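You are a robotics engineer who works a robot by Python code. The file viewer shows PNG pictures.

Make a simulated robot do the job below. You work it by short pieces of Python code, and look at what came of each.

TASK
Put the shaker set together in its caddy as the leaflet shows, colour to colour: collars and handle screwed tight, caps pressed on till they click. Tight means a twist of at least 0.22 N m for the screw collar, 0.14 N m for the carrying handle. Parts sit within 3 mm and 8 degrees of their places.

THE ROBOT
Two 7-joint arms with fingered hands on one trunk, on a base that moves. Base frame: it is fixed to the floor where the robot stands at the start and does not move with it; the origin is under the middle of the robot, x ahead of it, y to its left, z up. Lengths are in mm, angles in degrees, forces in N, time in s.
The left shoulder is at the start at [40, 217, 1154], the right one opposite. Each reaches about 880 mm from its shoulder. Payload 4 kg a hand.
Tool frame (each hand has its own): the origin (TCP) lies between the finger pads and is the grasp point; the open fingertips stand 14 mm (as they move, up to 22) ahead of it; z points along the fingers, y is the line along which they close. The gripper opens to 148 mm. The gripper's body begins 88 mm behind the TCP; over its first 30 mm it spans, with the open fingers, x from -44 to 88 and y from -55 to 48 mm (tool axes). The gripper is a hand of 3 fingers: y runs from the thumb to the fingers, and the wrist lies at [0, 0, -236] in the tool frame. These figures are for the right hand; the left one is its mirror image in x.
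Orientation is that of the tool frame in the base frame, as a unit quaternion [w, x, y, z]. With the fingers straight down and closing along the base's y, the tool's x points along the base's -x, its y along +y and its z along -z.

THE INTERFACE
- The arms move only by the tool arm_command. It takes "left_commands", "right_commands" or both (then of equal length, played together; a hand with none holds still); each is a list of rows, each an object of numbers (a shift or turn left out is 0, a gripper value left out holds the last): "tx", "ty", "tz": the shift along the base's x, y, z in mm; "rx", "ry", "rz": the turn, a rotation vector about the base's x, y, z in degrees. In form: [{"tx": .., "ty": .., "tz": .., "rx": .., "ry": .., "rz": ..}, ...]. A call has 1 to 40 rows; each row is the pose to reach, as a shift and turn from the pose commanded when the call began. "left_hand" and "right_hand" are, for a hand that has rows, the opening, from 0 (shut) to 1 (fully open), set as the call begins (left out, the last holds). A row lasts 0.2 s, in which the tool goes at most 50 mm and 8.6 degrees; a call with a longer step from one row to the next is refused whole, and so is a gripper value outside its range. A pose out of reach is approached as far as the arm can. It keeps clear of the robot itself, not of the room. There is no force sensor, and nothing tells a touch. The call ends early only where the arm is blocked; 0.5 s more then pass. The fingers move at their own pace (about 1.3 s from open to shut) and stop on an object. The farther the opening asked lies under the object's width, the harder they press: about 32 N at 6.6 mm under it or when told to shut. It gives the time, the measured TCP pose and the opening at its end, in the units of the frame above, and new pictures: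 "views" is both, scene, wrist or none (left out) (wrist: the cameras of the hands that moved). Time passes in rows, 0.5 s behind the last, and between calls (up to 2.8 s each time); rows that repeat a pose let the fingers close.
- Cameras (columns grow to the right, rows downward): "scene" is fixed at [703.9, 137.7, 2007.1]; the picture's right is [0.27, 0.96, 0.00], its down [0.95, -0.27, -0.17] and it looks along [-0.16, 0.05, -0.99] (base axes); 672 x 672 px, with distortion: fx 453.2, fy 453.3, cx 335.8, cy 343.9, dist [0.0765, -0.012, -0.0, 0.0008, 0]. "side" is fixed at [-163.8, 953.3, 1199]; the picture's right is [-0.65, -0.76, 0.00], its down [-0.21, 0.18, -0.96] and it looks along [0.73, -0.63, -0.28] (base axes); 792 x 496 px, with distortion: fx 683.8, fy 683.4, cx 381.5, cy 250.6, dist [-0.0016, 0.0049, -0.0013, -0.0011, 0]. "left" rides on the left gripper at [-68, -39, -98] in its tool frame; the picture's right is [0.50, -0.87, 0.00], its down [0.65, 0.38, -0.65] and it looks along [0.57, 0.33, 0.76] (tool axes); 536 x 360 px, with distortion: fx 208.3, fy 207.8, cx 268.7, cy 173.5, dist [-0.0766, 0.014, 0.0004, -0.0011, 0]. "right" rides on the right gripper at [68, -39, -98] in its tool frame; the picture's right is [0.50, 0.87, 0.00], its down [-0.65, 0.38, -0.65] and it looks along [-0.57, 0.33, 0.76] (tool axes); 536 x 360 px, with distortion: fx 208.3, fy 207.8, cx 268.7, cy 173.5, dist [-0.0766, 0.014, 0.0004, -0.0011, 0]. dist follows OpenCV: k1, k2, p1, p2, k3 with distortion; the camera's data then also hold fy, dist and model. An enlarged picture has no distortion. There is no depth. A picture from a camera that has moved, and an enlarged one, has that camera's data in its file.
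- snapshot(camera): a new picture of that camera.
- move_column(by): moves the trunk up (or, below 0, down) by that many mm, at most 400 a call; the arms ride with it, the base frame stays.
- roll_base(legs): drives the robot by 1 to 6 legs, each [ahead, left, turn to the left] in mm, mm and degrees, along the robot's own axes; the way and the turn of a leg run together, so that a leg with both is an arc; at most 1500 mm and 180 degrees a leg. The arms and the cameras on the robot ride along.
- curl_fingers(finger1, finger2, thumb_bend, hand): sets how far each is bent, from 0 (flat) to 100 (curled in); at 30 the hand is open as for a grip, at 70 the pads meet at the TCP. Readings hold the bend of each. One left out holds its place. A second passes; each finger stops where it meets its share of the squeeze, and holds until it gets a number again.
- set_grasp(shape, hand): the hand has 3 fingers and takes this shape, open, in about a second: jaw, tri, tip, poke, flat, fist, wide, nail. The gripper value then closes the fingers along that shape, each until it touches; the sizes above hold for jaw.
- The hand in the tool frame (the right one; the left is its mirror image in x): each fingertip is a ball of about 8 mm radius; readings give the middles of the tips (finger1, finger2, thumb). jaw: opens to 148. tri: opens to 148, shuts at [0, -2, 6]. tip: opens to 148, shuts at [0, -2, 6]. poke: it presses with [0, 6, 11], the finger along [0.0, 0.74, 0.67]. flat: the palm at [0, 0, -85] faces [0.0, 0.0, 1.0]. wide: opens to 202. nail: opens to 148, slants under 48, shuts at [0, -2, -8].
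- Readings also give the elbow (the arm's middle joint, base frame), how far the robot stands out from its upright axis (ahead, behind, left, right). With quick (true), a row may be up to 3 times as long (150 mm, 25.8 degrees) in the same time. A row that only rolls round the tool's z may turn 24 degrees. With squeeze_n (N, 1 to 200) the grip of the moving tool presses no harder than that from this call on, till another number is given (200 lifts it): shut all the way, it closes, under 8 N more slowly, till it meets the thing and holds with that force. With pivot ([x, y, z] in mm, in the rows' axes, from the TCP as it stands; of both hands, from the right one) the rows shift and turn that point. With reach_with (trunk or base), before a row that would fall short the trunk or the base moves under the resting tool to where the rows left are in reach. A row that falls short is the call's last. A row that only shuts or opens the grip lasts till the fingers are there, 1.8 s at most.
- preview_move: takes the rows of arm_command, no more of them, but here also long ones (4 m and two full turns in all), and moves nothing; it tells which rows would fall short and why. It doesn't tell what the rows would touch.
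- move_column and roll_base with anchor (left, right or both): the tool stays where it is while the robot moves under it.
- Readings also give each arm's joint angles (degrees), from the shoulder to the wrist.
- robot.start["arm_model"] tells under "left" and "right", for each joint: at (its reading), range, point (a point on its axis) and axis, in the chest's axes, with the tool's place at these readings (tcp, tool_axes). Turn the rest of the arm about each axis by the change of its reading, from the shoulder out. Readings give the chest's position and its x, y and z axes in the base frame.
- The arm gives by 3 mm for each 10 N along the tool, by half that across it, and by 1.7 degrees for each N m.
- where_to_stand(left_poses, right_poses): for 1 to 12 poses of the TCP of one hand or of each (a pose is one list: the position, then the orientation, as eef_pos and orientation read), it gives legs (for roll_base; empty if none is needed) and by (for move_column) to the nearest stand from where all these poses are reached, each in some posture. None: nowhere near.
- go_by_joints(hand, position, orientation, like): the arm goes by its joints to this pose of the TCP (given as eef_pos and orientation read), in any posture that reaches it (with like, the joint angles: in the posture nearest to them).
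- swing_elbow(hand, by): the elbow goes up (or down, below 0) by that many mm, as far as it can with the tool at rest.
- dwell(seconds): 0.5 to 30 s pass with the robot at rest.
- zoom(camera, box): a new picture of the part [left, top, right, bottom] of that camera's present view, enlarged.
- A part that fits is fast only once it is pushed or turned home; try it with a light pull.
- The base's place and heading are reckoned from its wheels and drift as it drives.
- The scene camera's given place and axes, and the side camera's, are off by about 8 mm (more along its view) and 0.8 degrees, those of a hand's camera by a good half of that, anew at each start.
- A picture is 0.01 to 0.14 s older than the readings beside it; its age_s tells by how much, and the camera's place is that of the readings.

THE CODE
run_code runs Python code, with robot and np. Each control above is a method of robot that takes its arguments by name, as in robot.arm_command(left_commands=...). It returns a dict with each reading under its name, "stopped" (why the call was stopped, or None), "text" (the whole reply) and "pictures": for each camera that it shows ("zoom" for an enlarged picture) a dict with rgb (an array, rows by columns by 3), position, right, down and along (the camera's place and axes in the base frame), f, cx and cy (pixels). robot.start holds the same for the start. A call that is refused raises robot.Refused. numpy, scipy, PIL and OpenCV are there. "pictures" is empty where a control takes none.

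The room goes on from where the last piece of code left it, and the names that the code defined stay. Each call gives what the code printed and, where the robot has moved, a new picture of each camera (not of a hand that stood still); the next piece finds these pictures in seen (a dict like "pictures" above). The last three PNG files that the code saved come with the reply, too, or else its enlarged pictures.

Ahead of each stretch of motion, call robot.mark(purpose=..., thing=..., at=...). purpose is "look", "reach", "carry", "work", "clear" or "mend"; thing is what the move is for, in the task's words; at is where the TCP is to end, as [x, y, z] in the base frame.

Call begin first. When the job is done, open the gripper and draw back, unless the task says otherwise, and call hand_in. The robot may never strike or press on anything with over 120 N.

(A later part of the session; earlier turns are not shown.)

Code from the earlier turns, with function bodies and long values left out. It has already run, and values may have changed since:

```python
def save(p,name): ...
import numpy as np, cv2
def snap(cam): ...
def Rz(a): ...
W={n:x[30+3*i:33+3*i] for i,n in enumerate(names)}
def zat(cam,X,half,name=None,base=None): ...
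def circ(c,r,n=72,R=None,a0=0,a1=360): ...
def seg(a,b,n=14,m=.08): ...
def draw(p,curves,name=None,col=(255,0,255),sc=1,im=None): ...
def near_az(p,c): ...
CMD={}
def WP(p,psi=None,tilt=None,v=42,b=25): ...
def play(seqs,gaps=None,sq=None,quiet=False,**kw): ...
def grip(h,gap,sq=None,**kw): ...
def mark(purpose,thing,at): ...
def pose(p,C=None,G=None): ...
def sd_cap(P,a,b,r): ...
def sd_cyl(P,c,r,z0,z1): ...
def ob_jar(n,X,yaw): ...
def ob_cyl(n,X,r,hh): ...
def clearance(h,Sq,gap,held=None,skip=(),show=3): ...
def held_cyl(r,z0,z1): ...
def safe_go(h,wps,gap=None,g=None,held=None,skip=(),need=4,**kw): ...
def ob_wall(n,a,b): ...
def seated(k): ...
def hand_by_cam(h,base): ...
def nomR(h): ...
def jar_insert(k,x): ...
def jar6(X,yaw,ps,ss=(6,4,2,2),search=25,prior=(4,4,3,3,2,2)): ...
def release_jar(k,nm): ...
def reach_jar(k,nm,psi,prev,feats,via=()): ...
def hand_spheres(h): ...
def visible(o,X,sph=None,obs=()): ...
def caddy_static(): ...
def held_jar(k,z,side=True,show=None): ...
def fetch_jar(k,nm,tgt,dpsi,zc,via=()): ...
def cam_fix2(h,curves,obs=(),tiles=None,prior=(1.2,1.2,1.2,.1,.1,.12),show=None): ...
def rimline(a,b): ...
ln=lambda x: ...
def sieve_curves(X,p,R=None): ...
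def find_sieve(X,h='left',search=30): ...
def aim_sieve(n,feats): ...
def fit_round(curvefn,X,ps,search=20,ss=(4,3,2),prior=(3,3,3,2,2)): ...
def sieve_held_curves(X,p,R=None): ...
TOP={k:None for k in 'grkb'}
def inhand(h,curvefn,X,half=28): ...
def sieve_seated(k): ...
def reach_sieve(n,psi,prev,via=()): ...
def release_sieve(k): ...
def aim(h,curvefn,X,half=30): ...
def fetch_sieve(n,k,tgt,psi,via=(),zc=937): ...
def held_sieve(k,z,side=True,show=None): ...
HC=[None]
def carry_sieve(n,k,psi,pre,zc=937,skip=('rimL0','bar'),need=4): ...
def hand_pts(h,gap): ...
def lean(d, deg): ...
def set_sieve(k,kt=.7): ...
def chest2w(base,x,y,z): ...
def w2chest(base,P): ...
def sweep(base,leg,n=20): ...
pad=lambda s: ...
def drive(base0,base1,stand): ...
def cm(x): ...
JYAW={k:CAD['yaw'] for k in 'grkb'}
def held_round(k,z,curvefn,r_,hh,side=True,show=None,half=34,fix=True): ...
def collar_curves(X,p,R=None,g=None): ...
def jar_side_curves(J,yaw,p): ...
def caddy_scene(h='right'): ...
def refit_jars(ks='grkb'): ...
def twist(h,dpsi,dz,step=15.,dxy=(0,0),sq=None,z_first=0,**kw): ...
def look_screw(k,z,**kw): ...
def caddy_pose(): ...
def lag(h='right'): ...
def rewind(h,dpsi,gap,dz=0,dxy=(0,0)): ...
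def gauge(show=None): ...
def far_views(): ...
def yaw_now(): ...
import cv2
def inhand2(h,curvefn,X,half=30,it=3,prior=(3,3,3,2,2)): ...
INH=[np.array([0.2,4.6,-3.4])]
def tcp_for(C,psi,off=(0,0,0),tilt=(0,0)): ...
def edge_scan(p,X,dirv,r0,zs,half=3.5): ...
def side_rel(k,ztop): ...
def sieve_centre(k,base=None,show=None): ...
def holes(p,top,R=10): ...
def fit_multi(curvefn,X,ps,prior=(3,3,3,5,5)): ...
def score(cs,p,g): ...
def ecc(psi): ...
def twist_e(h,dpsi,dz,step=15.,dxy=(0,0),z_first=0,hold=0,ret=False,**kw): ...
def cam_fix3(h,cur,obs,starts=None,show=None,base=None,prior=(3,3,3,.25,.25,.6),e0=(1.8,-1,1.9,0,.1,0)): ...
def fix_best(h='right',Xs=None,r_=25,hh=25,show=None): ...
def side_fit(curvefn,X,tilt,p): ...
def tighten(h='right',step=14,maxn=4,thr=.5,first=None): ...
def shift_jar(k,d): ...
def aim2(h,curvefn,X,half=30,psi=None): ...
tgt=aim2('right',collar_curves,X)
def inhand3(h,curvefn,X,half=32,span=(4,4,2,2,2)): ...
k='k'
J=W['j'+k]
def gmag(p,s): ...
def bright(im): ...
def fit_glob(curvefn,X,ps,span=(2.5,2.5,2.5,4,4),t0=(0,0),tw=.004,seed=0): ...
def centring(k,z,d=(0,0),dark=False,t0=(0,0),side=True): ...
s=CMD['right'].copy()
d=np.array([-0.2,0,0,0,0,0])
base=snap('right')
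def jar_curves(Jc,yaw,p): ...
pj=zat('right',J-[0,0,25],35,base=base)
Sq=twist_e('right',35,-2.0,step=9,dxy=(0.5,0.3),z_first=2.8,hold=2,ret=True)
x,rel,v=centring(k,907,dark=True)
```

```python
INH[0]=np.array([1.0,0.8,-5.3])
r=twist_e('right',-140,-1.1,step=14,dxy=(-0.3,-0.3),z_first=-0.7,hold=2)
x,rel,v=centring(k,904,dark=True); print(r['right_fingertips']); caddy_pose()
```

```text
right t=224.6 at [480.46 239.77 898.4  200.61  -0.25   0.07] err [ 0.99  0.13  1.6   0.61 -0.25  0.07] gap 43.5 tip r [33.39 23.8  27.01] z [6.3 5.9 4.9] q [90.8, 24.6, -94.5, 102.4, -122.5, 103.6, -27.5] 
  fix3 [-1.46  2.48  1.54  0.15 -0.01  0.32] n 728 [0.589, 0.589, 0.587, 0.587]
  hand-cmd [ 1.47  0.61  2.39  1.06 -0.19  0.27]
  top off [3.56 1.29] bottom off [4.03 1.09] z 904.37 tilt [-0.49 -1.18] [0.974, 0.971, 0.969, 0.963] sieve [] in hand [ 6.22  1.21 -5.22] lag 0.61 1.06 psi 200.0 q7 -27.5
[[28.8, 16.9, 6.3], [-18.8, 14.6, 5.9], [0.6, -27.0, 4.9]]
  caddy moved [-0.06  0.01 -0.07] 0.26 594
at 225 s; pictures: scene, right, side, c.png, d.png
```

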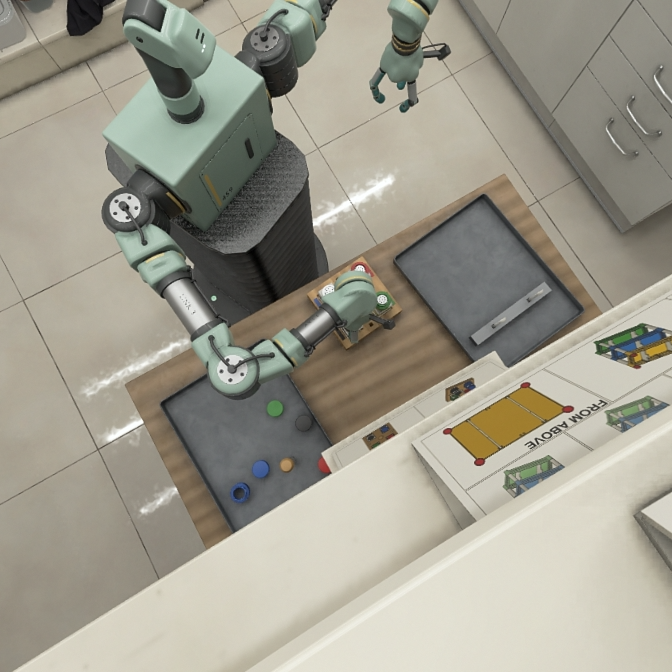

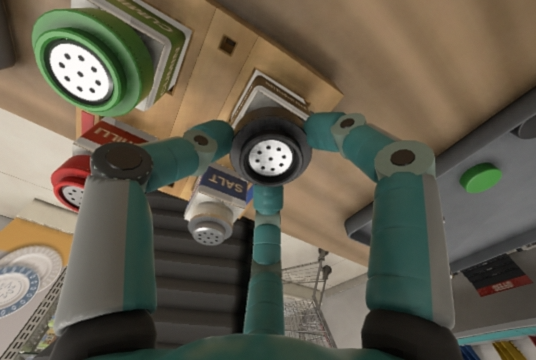

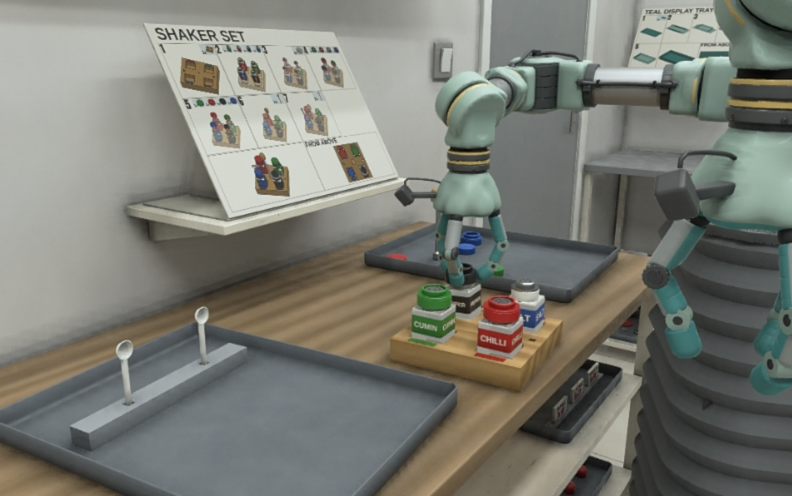

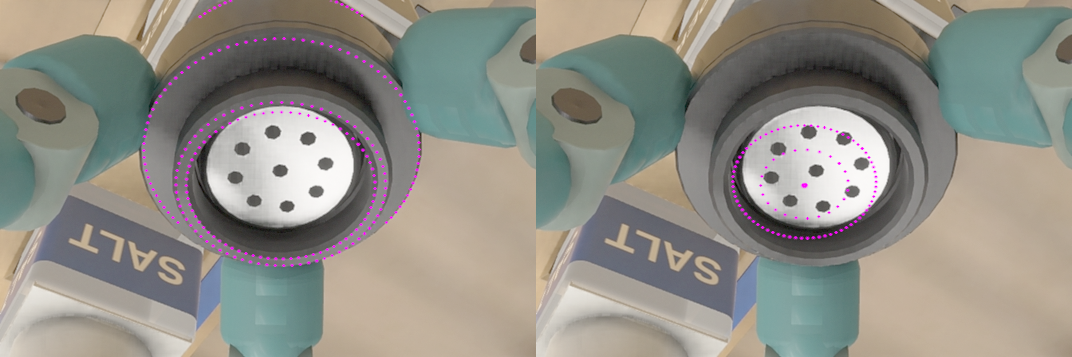

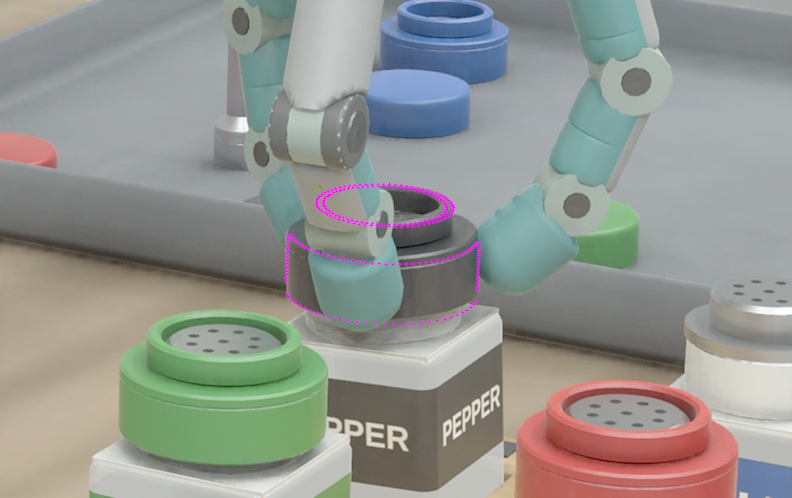

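```python
mark('mend','black screw collar',CMD['right'][:3])
r=grip('right',64)
x,rel,v=centring(k,904.4,dark=True); refit_jars('k'); caddy_pose()
a=zat('side',J-[0,0,5],12); save(bright(a),'a.png')
```

```text
right t=225.8 at [482.05 238.86 897.3  200.14  -0.36   0.05] err [ 2.59 -0.78  0.5   0.14 -0.36  0.05] gap 64.5 tip r [39.63 39.41 40.1 ] z [5.3 5.1 5.9] q [90.7, 24.6, -94.5, 102.4, -122.7, 103.6, -27.1] 
  fix3 [-1.78  1.2   2.85  0.11 -0.41 -0.01] n 663 [0.628, 0.628, 0.628, 0.603]
  hand-cmd [ 1.58  0.29  1.32  0.29 -0.2  -0.15]
  top off [ 0.03 -0.56] bottom off [ 0.47 -0.5 ] z 903.9 tilt [ 0.14 -1.12] [1.271, 1.27, 1.269, 1.258] sieve [[-0.4 -0.8 80.7]] in hand [ 2.31  1.15 -5.76] lag 0.14 0.29 psi 200.0 q7 -27.1
 jar k [19.15  0.11  0.02  0.05] 0.2
  caddy moved [-0.06  0.01 -0.08] 0.25 596
at 226 s; pictures: scene, right, side, c.png, d.png, a.png
```

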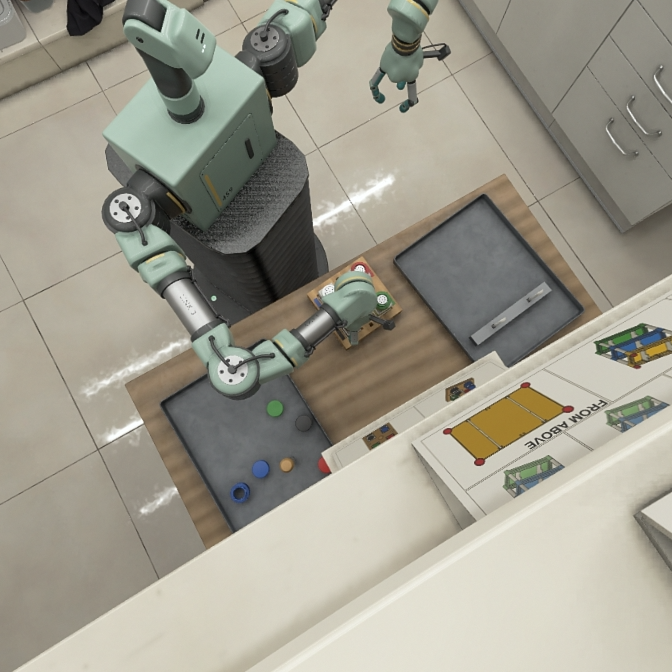

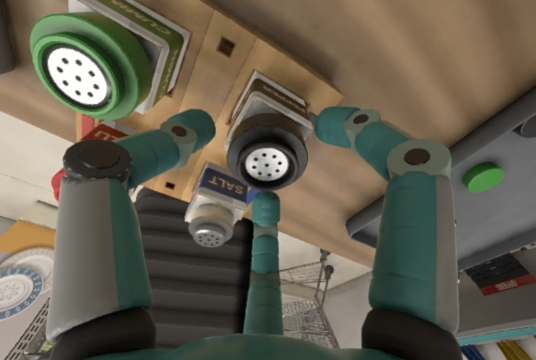

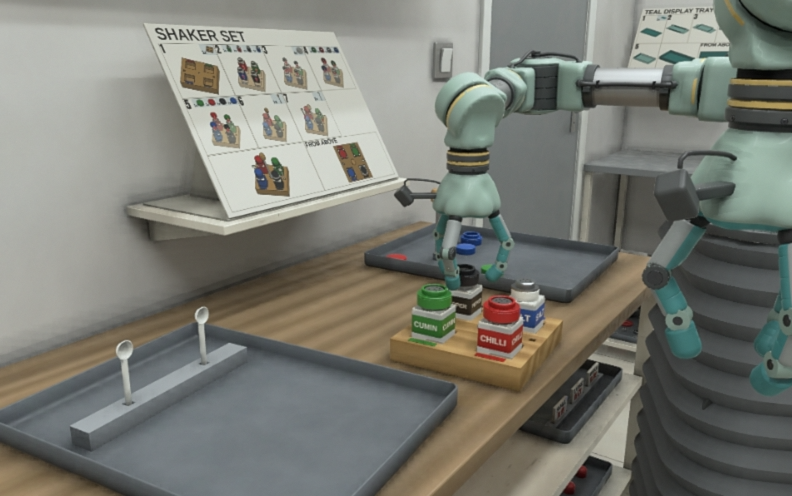

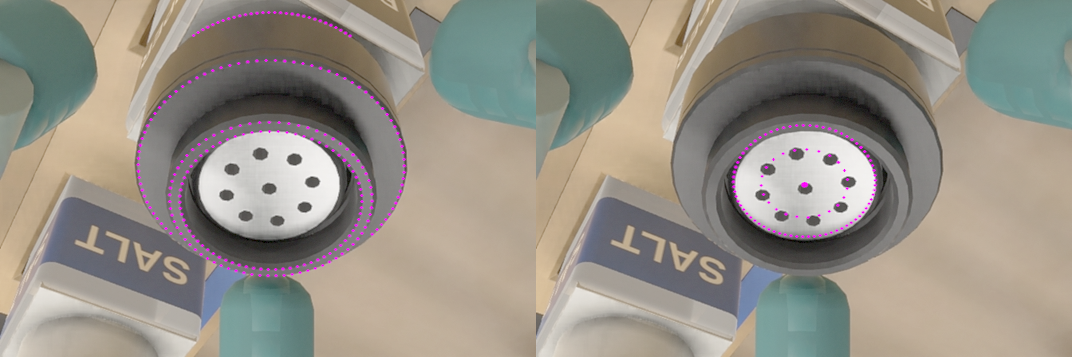

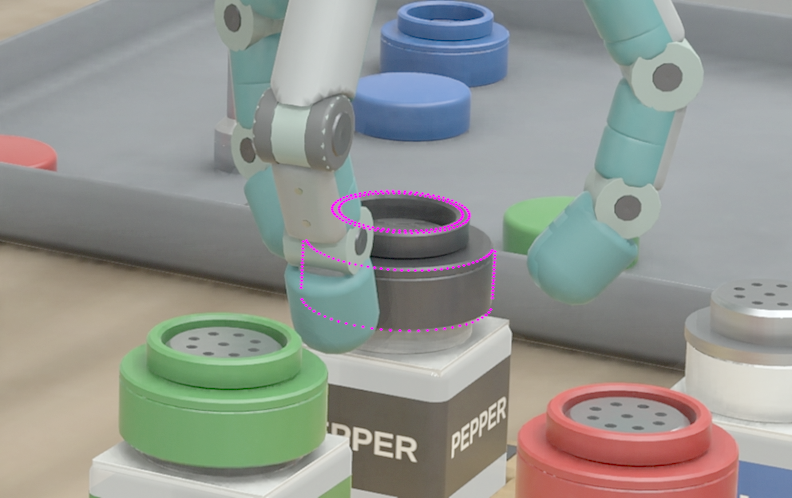

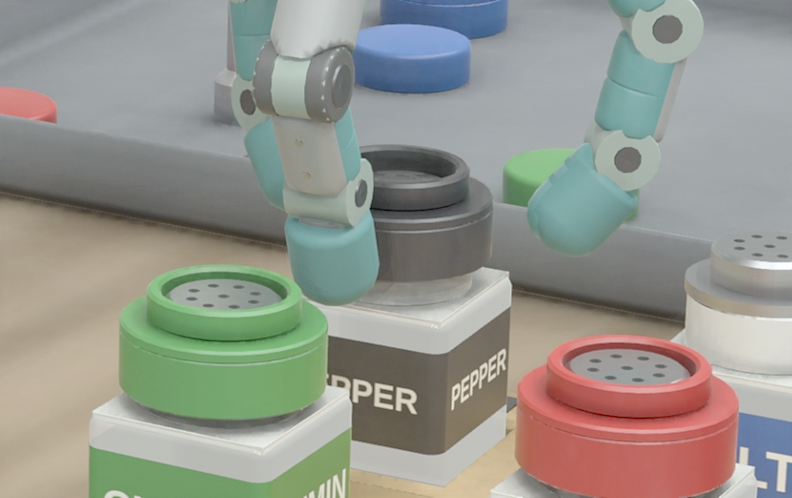

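```python
def sieve_angle(k,z=None):
    t=W['j'+k]+[0,0,11.6]; h,_=holes(zat('right',t,16,base=snap('right')),t,R=11); c=h[np.hypot(h[:,0],h[:,1])<3]
    if not len(c): return None
    c=c[np.argmax(c[:,2])]; d=h[:,:2]-c[:2]; m=(abs(np.hypot(*d.T)-7.4)<.7); a=np.arctan2(d[m,1],d[m,0]); return round(np.degrees(np.angle(np.exp(8j*a).sum()))/8%45,1),int(m.sum())
print('sieve angle',sieve_angle('k'))
s=CMD['right'].copy()
mark('work','black screw collar',s[:3]+[2.4,-0.3,0])
r=play({'right':np.array([s+[2.4,-0.3,-0.3,0,0,0]]*2)})
r=grip('right',0,12)
x,rel,v=centring(k,903.9,dark=True)
INH[0]=v.copy()
r=twist_e('right',-50,-0.42,step=12,hold=2)
x,rel,v=centring(k,903.5,dark=True); print(r['right_fingertips'],'sieve angle',sieve_angle('k'))
```

```text
sieve angle (np.float64(16.0), 8)
right t=226.4 at [482.95 238.75 896.7  200.14  -0.36   0.05] err [ 1.09 -0.59  0.2   0.14 -0.36  0.05] gap 64.8 tip r [39.63 39.41 40.1 ] z [5.3 5.1 5.9] q [90.7, 24.7, -94.6, 102.1, -122.6, 103.6, -27.4] 
right t=228.0 at [483.15 238.95 896.5  200.14  -0.36   0.05] err [ 1.29 -0.39 -0.    0.14 -0.36  0.05] gap 43.0 tip r [27.75 28.16 29.1 ] z [5.1 4.8 5.2] q [90.7, 24.7, -94.6, 102.1, -122.6, 103.5, -27.4] 
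  fix3 [-1.27  2.23  2.19  0.18 -0.21  0.11] n 732 [0.605, 0.605, 0.605, 0.605]
  hand-cmd [ 1.55  0.69  1.31  0.43 -0.19  0.01]
  top off [-0.09 -0.88] bottom off [ 0.13 -0.89] z 904.07 tilt [-0.03 -0.56] [1.324, 1.324, 1.317, 1.317] sieve [[-0.6 -1.1 72.2]] in hand [-0.27  0.68 -6.25] lag 0.14 0.43 psi 200.0 q7 -27.4
right t=229.8 at [484.36 239.74 895.4  149.84   0.    -0.  ] err [ 1.94  0.69 -0.68 -0.16  0.   -0.  ] gap 42.3 tip r [28.45 27.19 29.1 ] z [4.9 5.4 5.2] q [86.2, 25.1, -88.3, 102.4, -129.3, 110.5, 19.4] 
  fix3 [ 1.71  1.92  3.    0.14 -0.    0.04] n 1231 [0.743, 0.743, 0.743, 0.743]
  hand-cmd [3.34 0.97 1.3  0.09 0.16 0.12]
  top off [ 0.57 -1.16] bottom off [ 0.52 -0.73] z 904.05 tilt [1.09 0.12] [1.436, 1.435, 1.426, 1.413] sieve [[-0.5 -1.3 93.8]] in hand [-0.11  0.47 -6.68] lag -0.16 0.09 psi 150.0 q7 19.4
[[24.3, 14.8, 4.9], [-23.6, 13.5, 5.4], [0.2, -29.1, 5.2]] sieve angle (np.float64(15.0), 8)
at 230 s; pictures: scene, right, side, c.png, d.png
```

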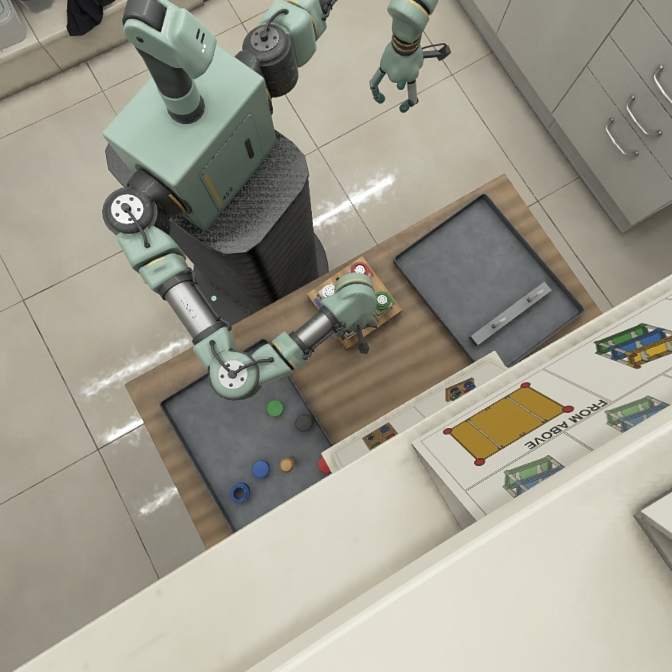

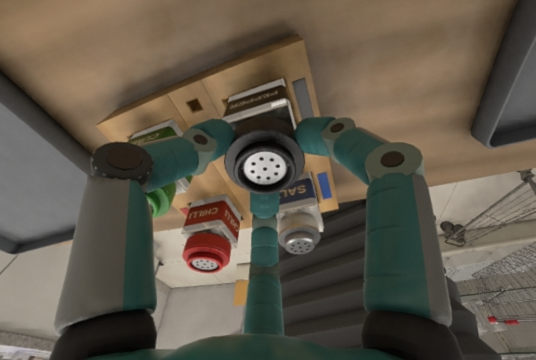

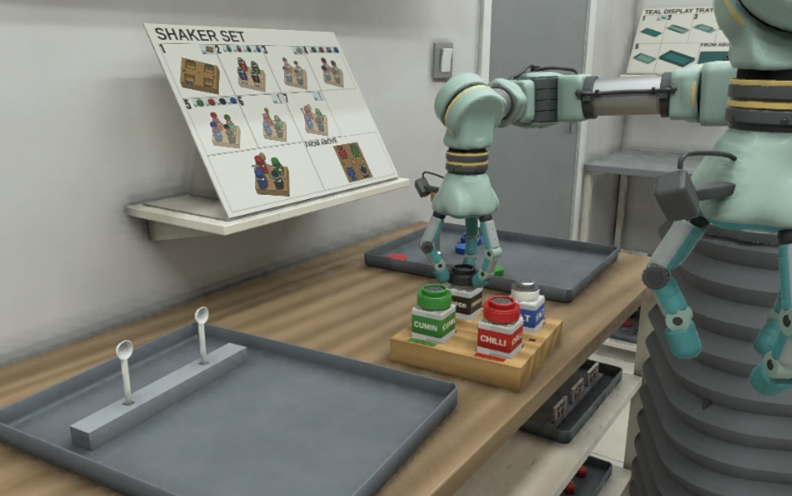

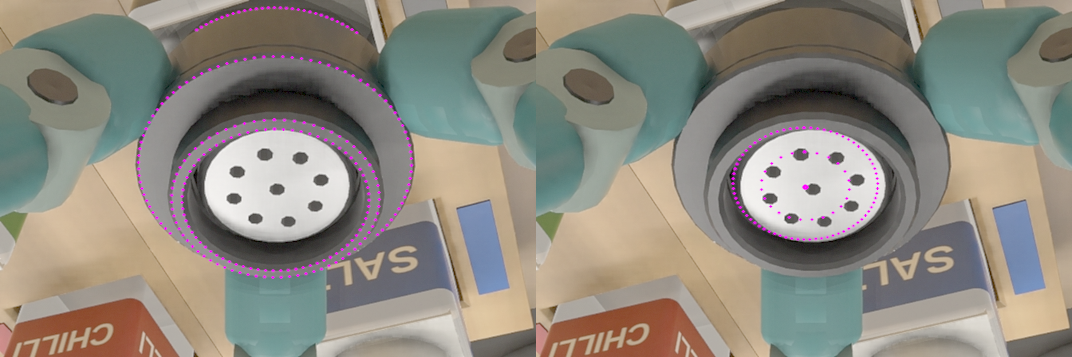

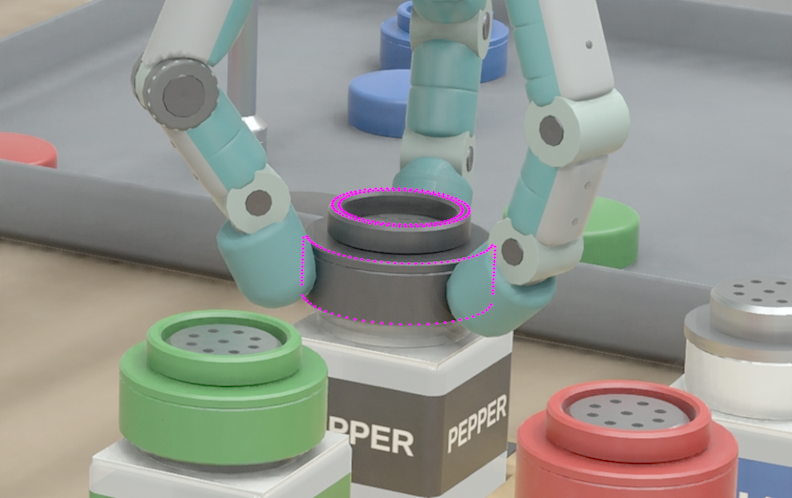

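```python
INH[0]=np.array([-0.2,0.5,-6.5])
r=twist_e('right',-145,-1.2,step=14,z_first=-0.7,dxy=(-0.3,0.4),hold=2)
x,rel,v=centring(k,902.6,dark=True); print(r['right_fingertips'],'sieve angle',sieve_angle('k')); caddy_pose()
```

```text
right t=232.6 at [483.05 238.95 895.8    5.02   0.12  -0.11] err [ 1.51  0.34  1.62  0.02  0.12 -0.11] gap 42.3 tip r [28.08 27.19 26.7 ] z [4.8 5.4 5.1] q [75.5, 23.4, -72.7, 102.9, -148.6, 130.6, 151.4] 
  fix3 [ 2.47 -1.02  1.76 -0.01  0.1  -0.  ] n 448 [0.782, 0.782, 0.782, 0.782]
  hand-cmd [ 3.26 -2.22  1.64  0.21  0.08 -0.17]
  top off [-0.73 -0.21] bottom off [-0.65 -0.12] z 902.93 tilt [ 0.23 -0.21] [1.194, 1.194, 1.192, 1.181] sieve [[-1.2 -0.1 27.9]] in hand [-0.03  0.62 -7.12] lag 0.02 0.21 psi 5.0 q7 151.4
[[23.8, 14.9, 4.8], [-23.6, 13.5, 5.4], [-0.5, -26.7, 5.1]] sieve angle (np.float64(14.3), 8)
  caddy moved [-0.07  0.02 -0.08] 0.25 589
at 233 s; pictures: scene, right, side, c.png, d.png
```

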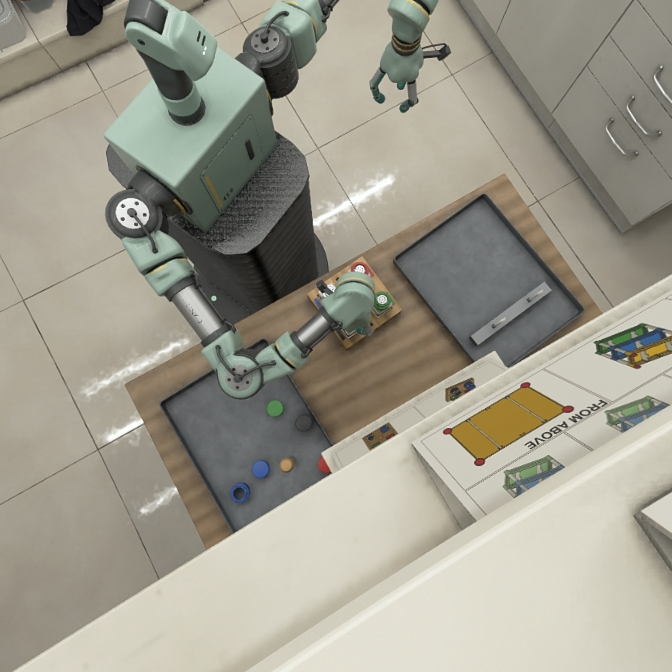

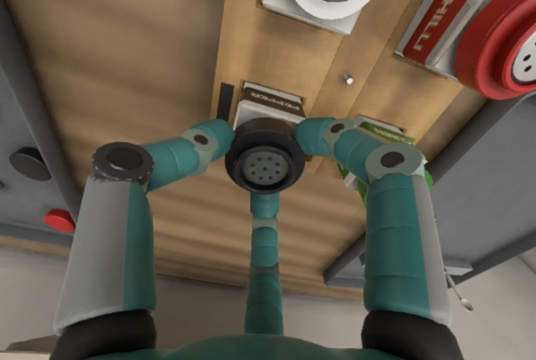

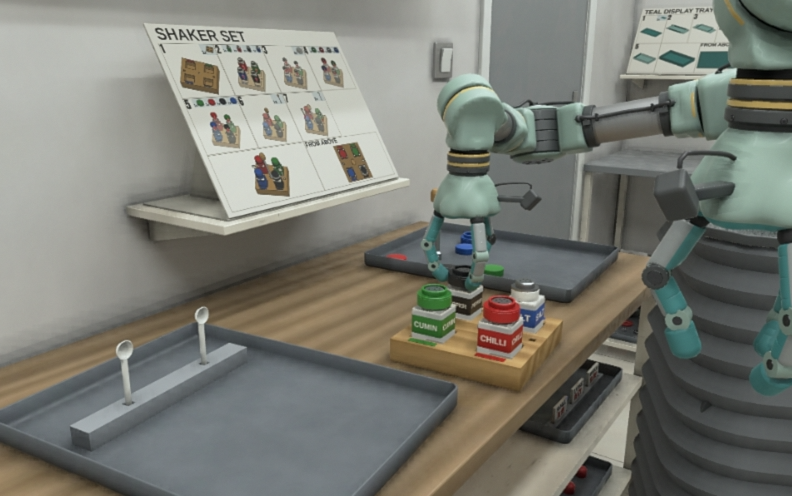

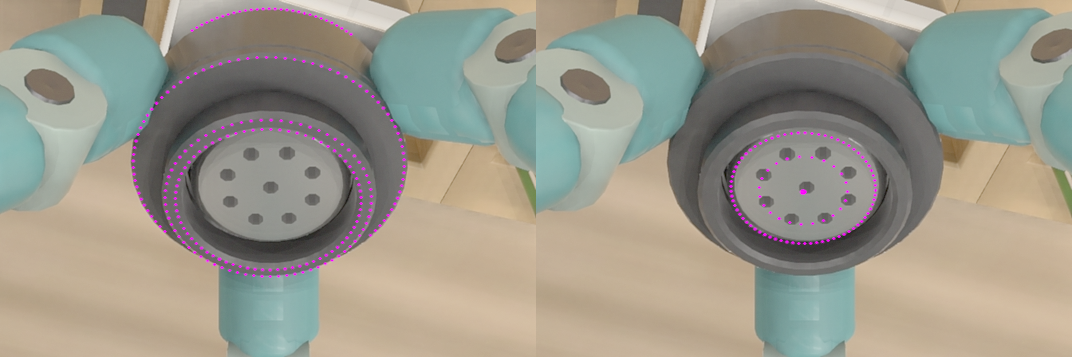

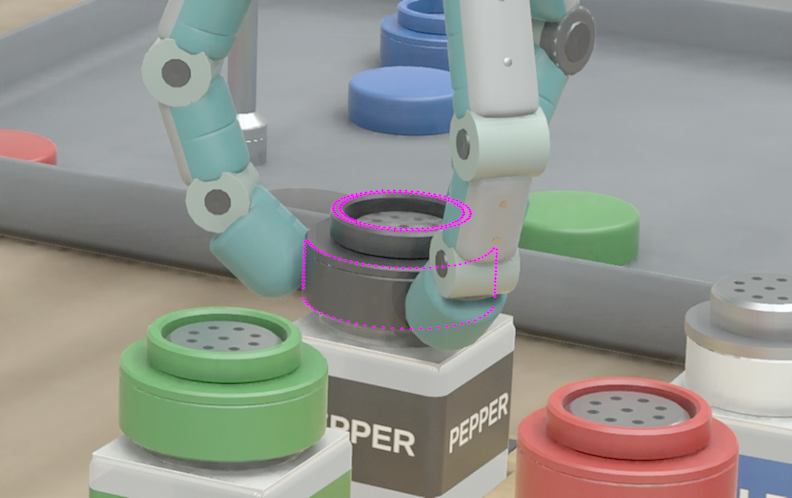

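```python
r=rewind('right',330,62,dz=0.8,dxy=(-0.3,0.2))
r=grip('right',0,12)
x,rel,v=centring(k,902.8,dark=True)
INH[0]=v.copy()
r=twist_e('right',-225,-1.9,step=15,z_first=-0.7,hold=2)
x,rel,v=centring(k,901,dark=True); print(r['right_fingertips'],'sieve angle',sieve_angle('k')); caddy_pose()
```

```text
right t=237.4 at [483.35 239.05 896.3  335.26   0.06  -0.25] err [ 2.12  0.24  1.32  0.26  0.06 -0.25] gap 62.1 tip r [39.13 38.67 39.1 ] z [6.2 5.8 6.3] q [104.2, 21.8, -113.8, 102.7, -104.6, 82.3, -154.4] 
right t=238.9 at [483.35 239.35 895.8  335.15  -0.05  -0.22] err [ 2.12  0.54  0.82  0.15 -0.05 -0.22] gap 42.2 tip r [29.32 27.74 27.9 ] z [4.7 5.6 5. ] q [104.1, 21.7, -113.8, 102.6, -104.6, 82.3, -154.4] 
  fix3 [ 1.54 -1.81  2.17  0.04 -0.22 -0.04] n 501 [0.747, 0.746, 0.746, 0.711]
  hand-cmd [ 2.68 -1.84  1.13  0.34 -0.03 -0.48]
  top off [-0.62  0.13] bottom off [-0.53  0.23] z 902.89 tilt [ 0.26 -0.22] [1.123, 1.123, 1.123, 1.123] sieve [[-0.9  0.1 26.4]] in hand [ 0.06  0.18 -6.78] lag 0.15 0.34 psi 335.0 q7 -154.4
right t=243.0 at [483.25 239.45 892.1  110.     0.16   0.03] err [ 1.85  0.34 -0.28 -0.    0.16  0.03] gap 43.1 tip r [26.96 27.74 27.9 ] z [4.6 5.6 5. ] q [86.6, 25.1, -89.1, 102.5, -128.5, 109.3, 60.0] 
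  fix3 [ 2.98  1.39  2.84  0.02  0.09 -0.07] n 1191 [0.764, 0.764, 0.764, 0.764]
  hand-cmd [4.83 0.8  1.36 0.16 0.28 0.25]
  top off [-0.18 -0.12] bottom off [-0.07 -0.02] z 900.7 tilt [ 0.25 -0.28] [1.279, 1.279, 1.279, 1.272] sieve [[-0.9 -0.2 62. ]] in hand [-0.18  0.33 -6.96] lag -0.0 0.16 psi 110.0 q7 60.0
[[23.1, 13.9, 4.6], [-24.4, 13.2, 5.6], [0.5, -27.9, 5.0]] sieve angle (np.float64(15.1), 8)
  caddy moved [-0.07  0.01 -0.08] 0.26 560
at 243 s; pictures: scene, right, side, c.png, d.png
```

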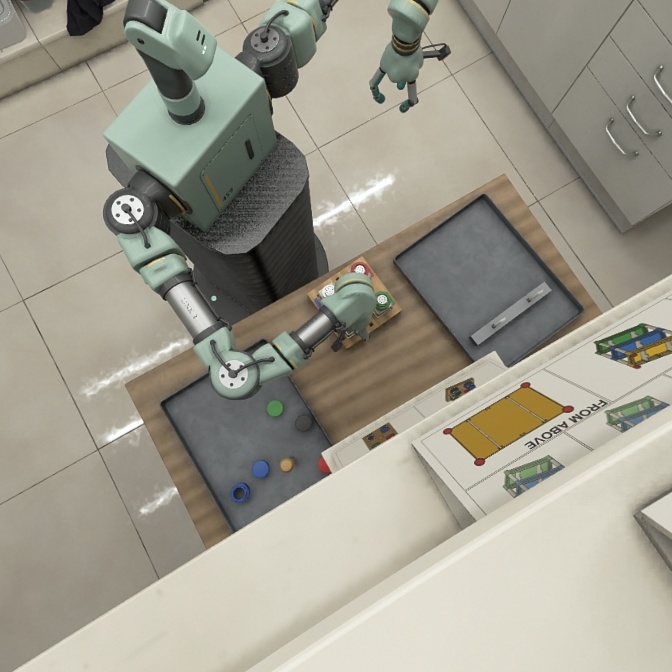

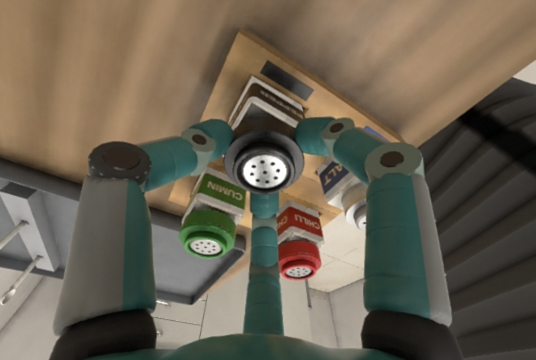

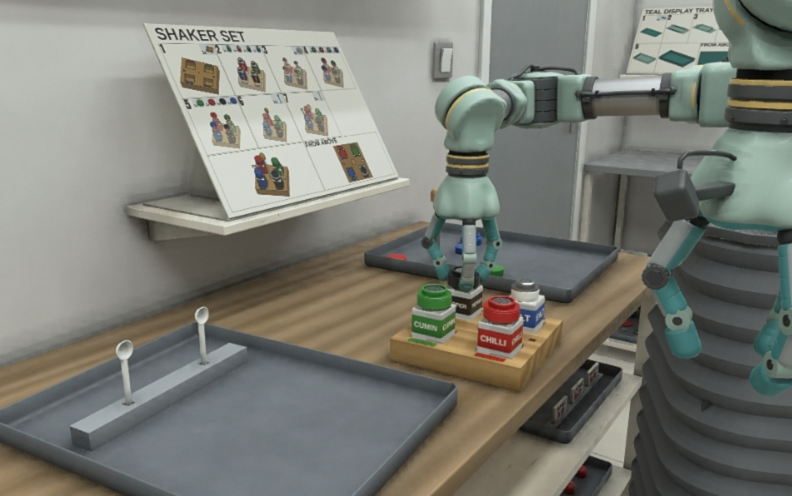

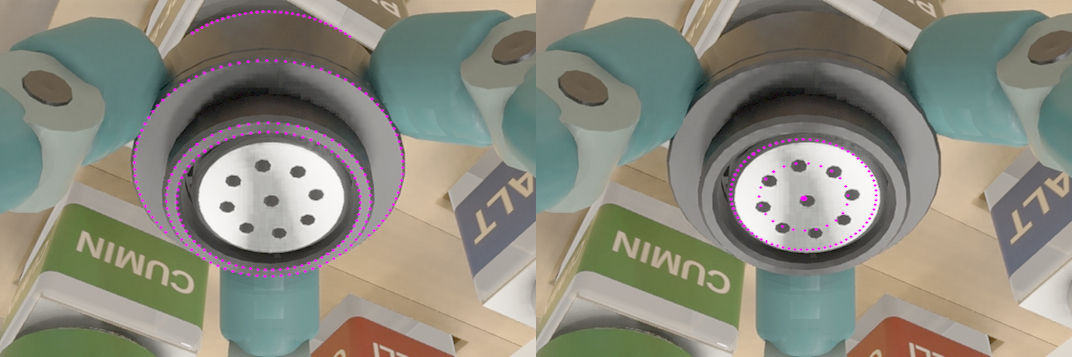

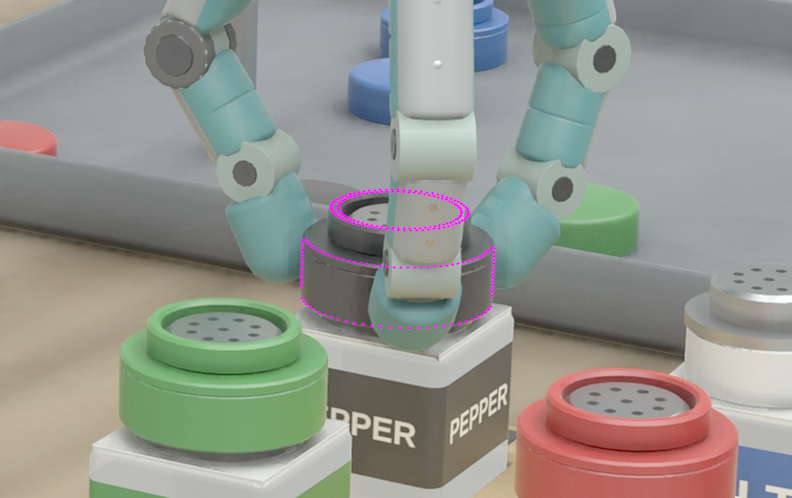

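```python
ok=tighten(step=14,maxn=5,thr=.45)
x,rel,v=centring(k,900.6,dark=True); print('sieve angle',sieve_angle('k')); caddy_pose()
```

```text
psi 96.0 lag 0.12 tips [[25.1, 14.9, 5.5], [-24.4, 13.2, 5.6], [0.5, -27.9, 5.0]] q7 72.7
  psi 82.0 lag 0.18 tips [[25.8, 11.9, 5.1], [-22.3, 15.5, 4.8], [0.5, -27.9, 5.0]] q7 85.3
  psi 68.0 lag 0.86 tips [[26.1, 11.3, 4.3], [-21.7, 16.9, 5.0], [0.5, -27.9, 5.0]] q7 97.2
  fix3 [ 2.08  0.14  1.58  0.02  0.04 -0.03] n 847 [0.812, 0.812, 0.812, 0.812]
  hand-cmd [ 5.23 -0.41  1.75  0.96  0.36  0.1 ]
  top off [-0.41  0.09] bottom off [-0.07  0.33] z 900.6 tilt [ 0.61 -0.88] [1.344, 1.344, 1.344, 1.327] sieve [[-1.1 -0.  41.7]] in hand [-0.26  0.59 -6.82] lag 0.86 0.96 psi 68.0 q7 97.2
sieve angle (np.float64(13.5), 8)
  caddy moved [-0.07 -0.01 -0.09] 0.25 585
at 246 s; pictures: scene, right, side, c.png, d.png
```

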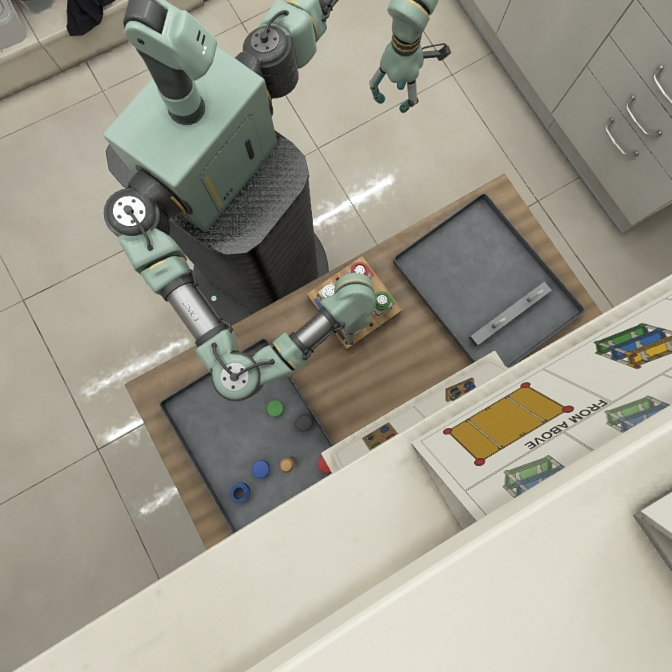

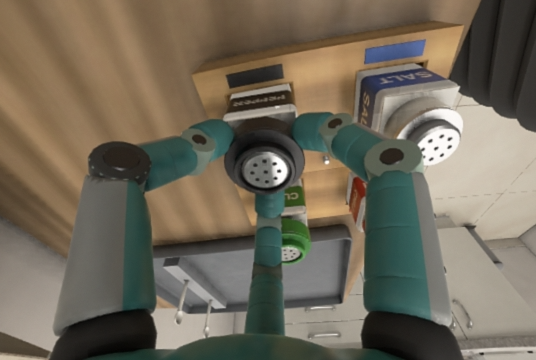

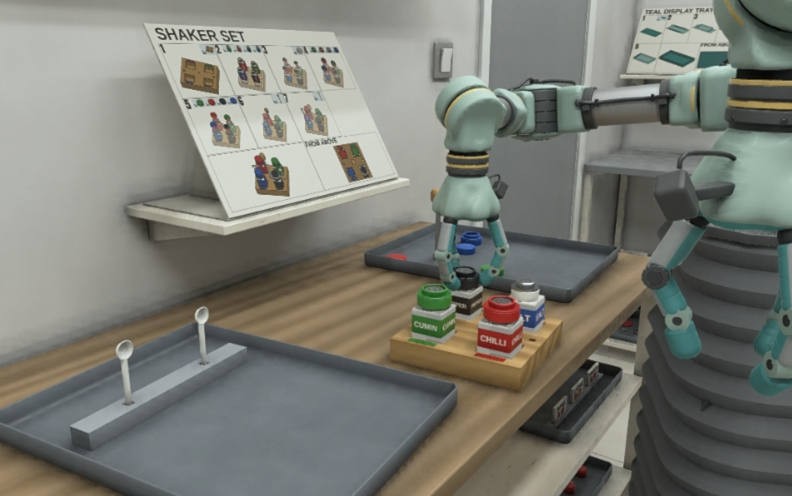

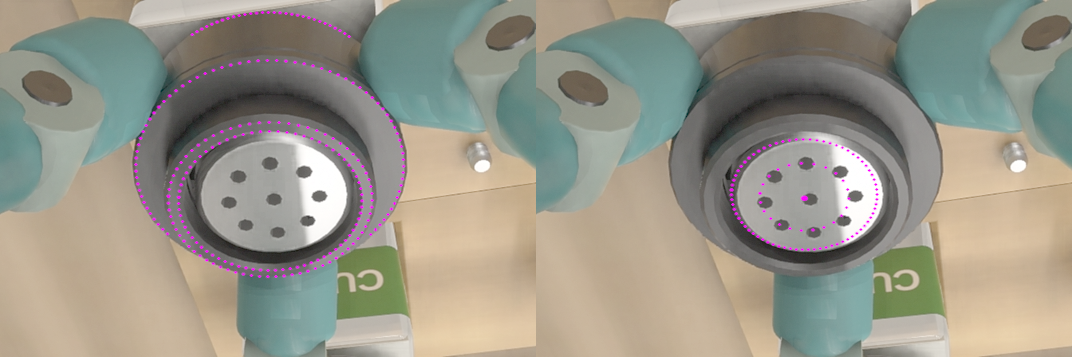

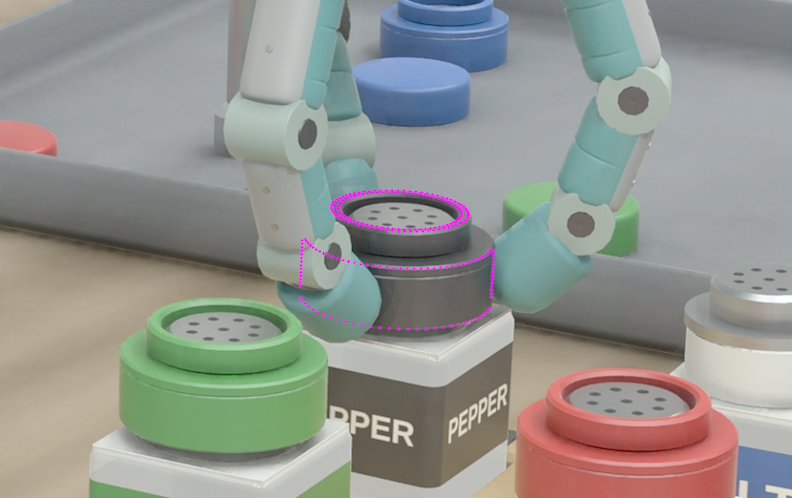

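```python
l0,y0=lag(),HC[0][3]
mark('clear','black screw collar',CMD['right'][:3])
r=grip('right',62)
x,rel,v=centring(k,900.5,dark=True); print('loaded',l0,y0,'released',lag(),HC[0][3]); refit_jars('k')
shift_jar('k',x[:2]-J[:2]); W['Ck']=np.r_[W['jk'][:2],900.5]; TOP['k']='collar'; ob_cyl('topk',W['Ck'],23.4,22.6)
assert y0-HC[0][3]>.5 and x[2]<901
X=W['cb']; s=CMD['right']
mark('reach','blue screw collar',X-[0,0,4.4])
wps=[WP([s[0],s[1],938],psi=73,b=22),WP([640,-90,935],psi=135,b=90),WP([X[0]-14,X[1],888],psi=180,b=30),WP([X[0],X[1],852],psi=184)]
r=safe_go('right',wps,g=62,skip=('topk','flk','jk'),post=1,need=12)
tgt=aim2('right',collar_curves,X); print(tgt)
```

```text
right t=247.3 at [483.55 238.65 892.    68.03   0.13   0.22] err [ 2.11 -0.33 -0.03  0.03  0.13  0.22] gap 63.3 tip r [37.6  38.62 39.4 ] z [6.7 5.9 5. ] q [82.3, 24.9, -83.1, 102.5, -135.0, 116.3, 97.8] 
  fix3 [ 3.31  0.38  1.96  0.12 -0.04  0.03] n 902 [0.779, 0.779, 0.779, 0.779]
  hand-cmd [ 4.81 -1.09  1.4   0.19  0.24  0.21]
  top off [0.21 0.94] bottom off [0.36 0.92] z 900.28 tilt [-0.06 -0.38] [1.373, 1.306, 1.302, 1.189] sieve [[-0.4  0.6 41.1]] in hand [-1.9   0.23 -6.84] lag 0.03 0.19 psi 68.0 q7 97.8
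loaded 0.8580380708700233 0.9611271217301862 released 0.03171255996483069 0.19069511870539202
 jar k [17.4   0.17  0.32 -0.07] 0.13
  clear [(10.5, 'topg', 'f1.1', np.float64(0.0)), (16.4, 'cb', 'f2.0', np.float64(19.0)), (17.2, 'flg', 'f1.1', np.float64(0.0))]
Traceback (most recent call last):
  File "code122", line 10, in <module>
    r=safe_go('right',wps,g=62,skip=('topk','flk','jk'),post=1,need=12)
AssertionError: too close
at 247 s; pictures: scene, right, side, c.png, d.png
```

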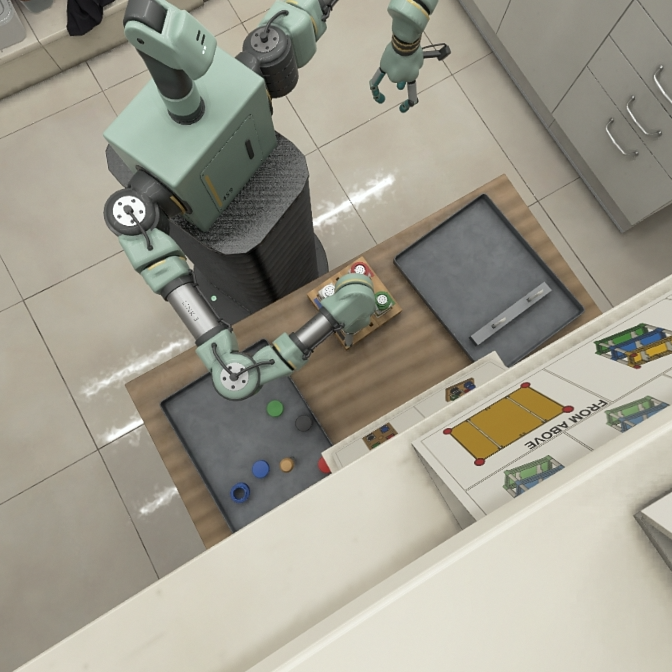

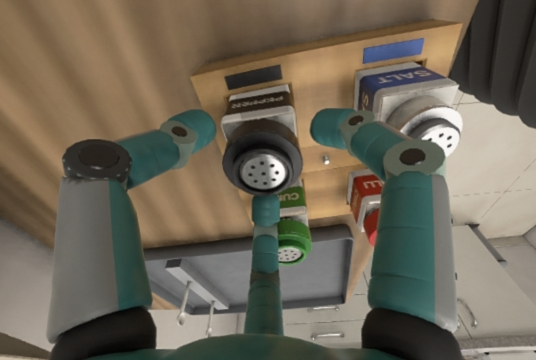

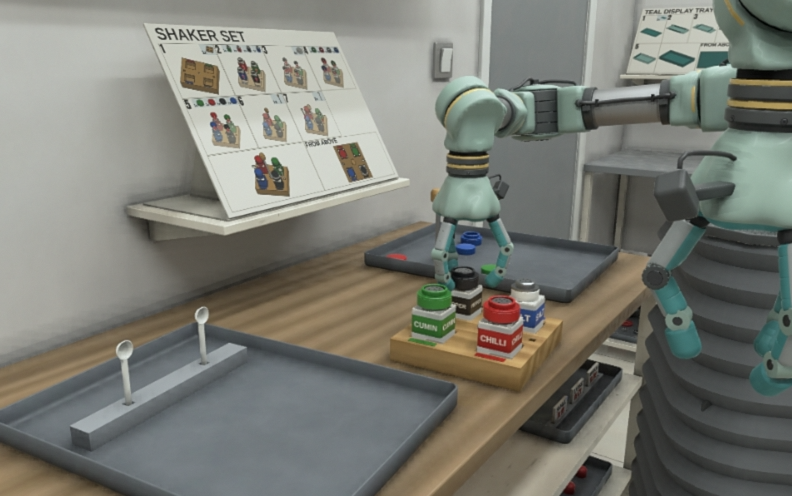

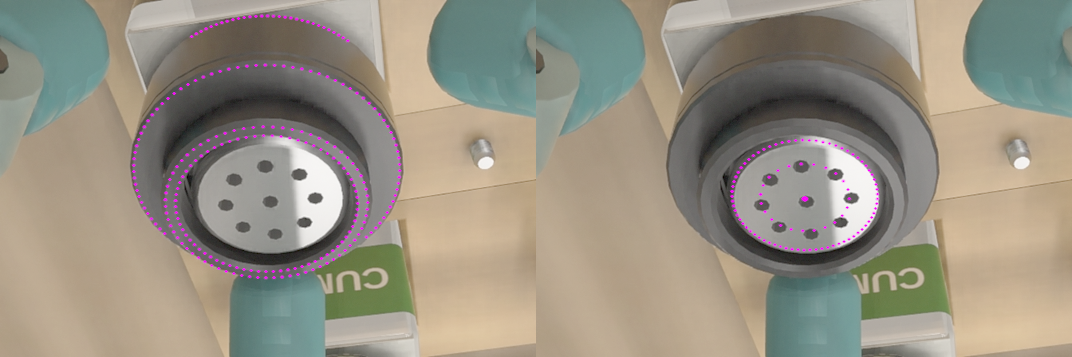

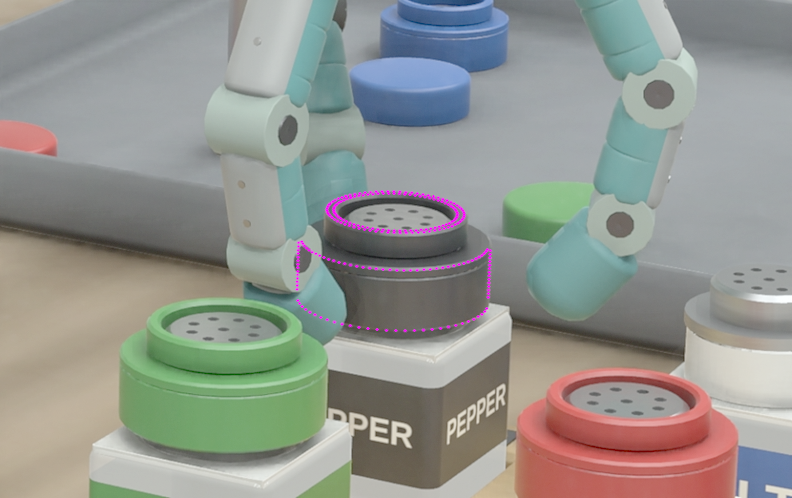

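```python
r=safe_go('right',wps,g=62,skip=('topk','flk','jk'),post=1,need=10)
tgt=aim2('right',collar_curves,X); print(tgt)
```

```text
clear [(10.5, 'topg', 'f1.1', np.float64(0.0)), (16.4, 'cb', 'f2.0', np.float64(19.0)), (17.2, 'flg', 'f1.1', np.float64(0.0))]
right t=252.5 at [ 819.   -146.1   852.3   183.99   -0.01    0.34] err [ 2.89  0.12  0.3  -0.01 -0.01  0.34] gap 63.5 tip r [37.6  38.96 39.4 ] z [6.7 6.1 5. ] q [88.3, 62.4, -101.1, 56.2, -111.9, 94.7, -91.6] 
  seen at [-0.95 -0.52 -2.52] aim - map [-3.89  1.27 -0.75] 0.25
[ 813.   -145.21  825.23]
at 252 s; pictures: scene, right, side, c.png
```

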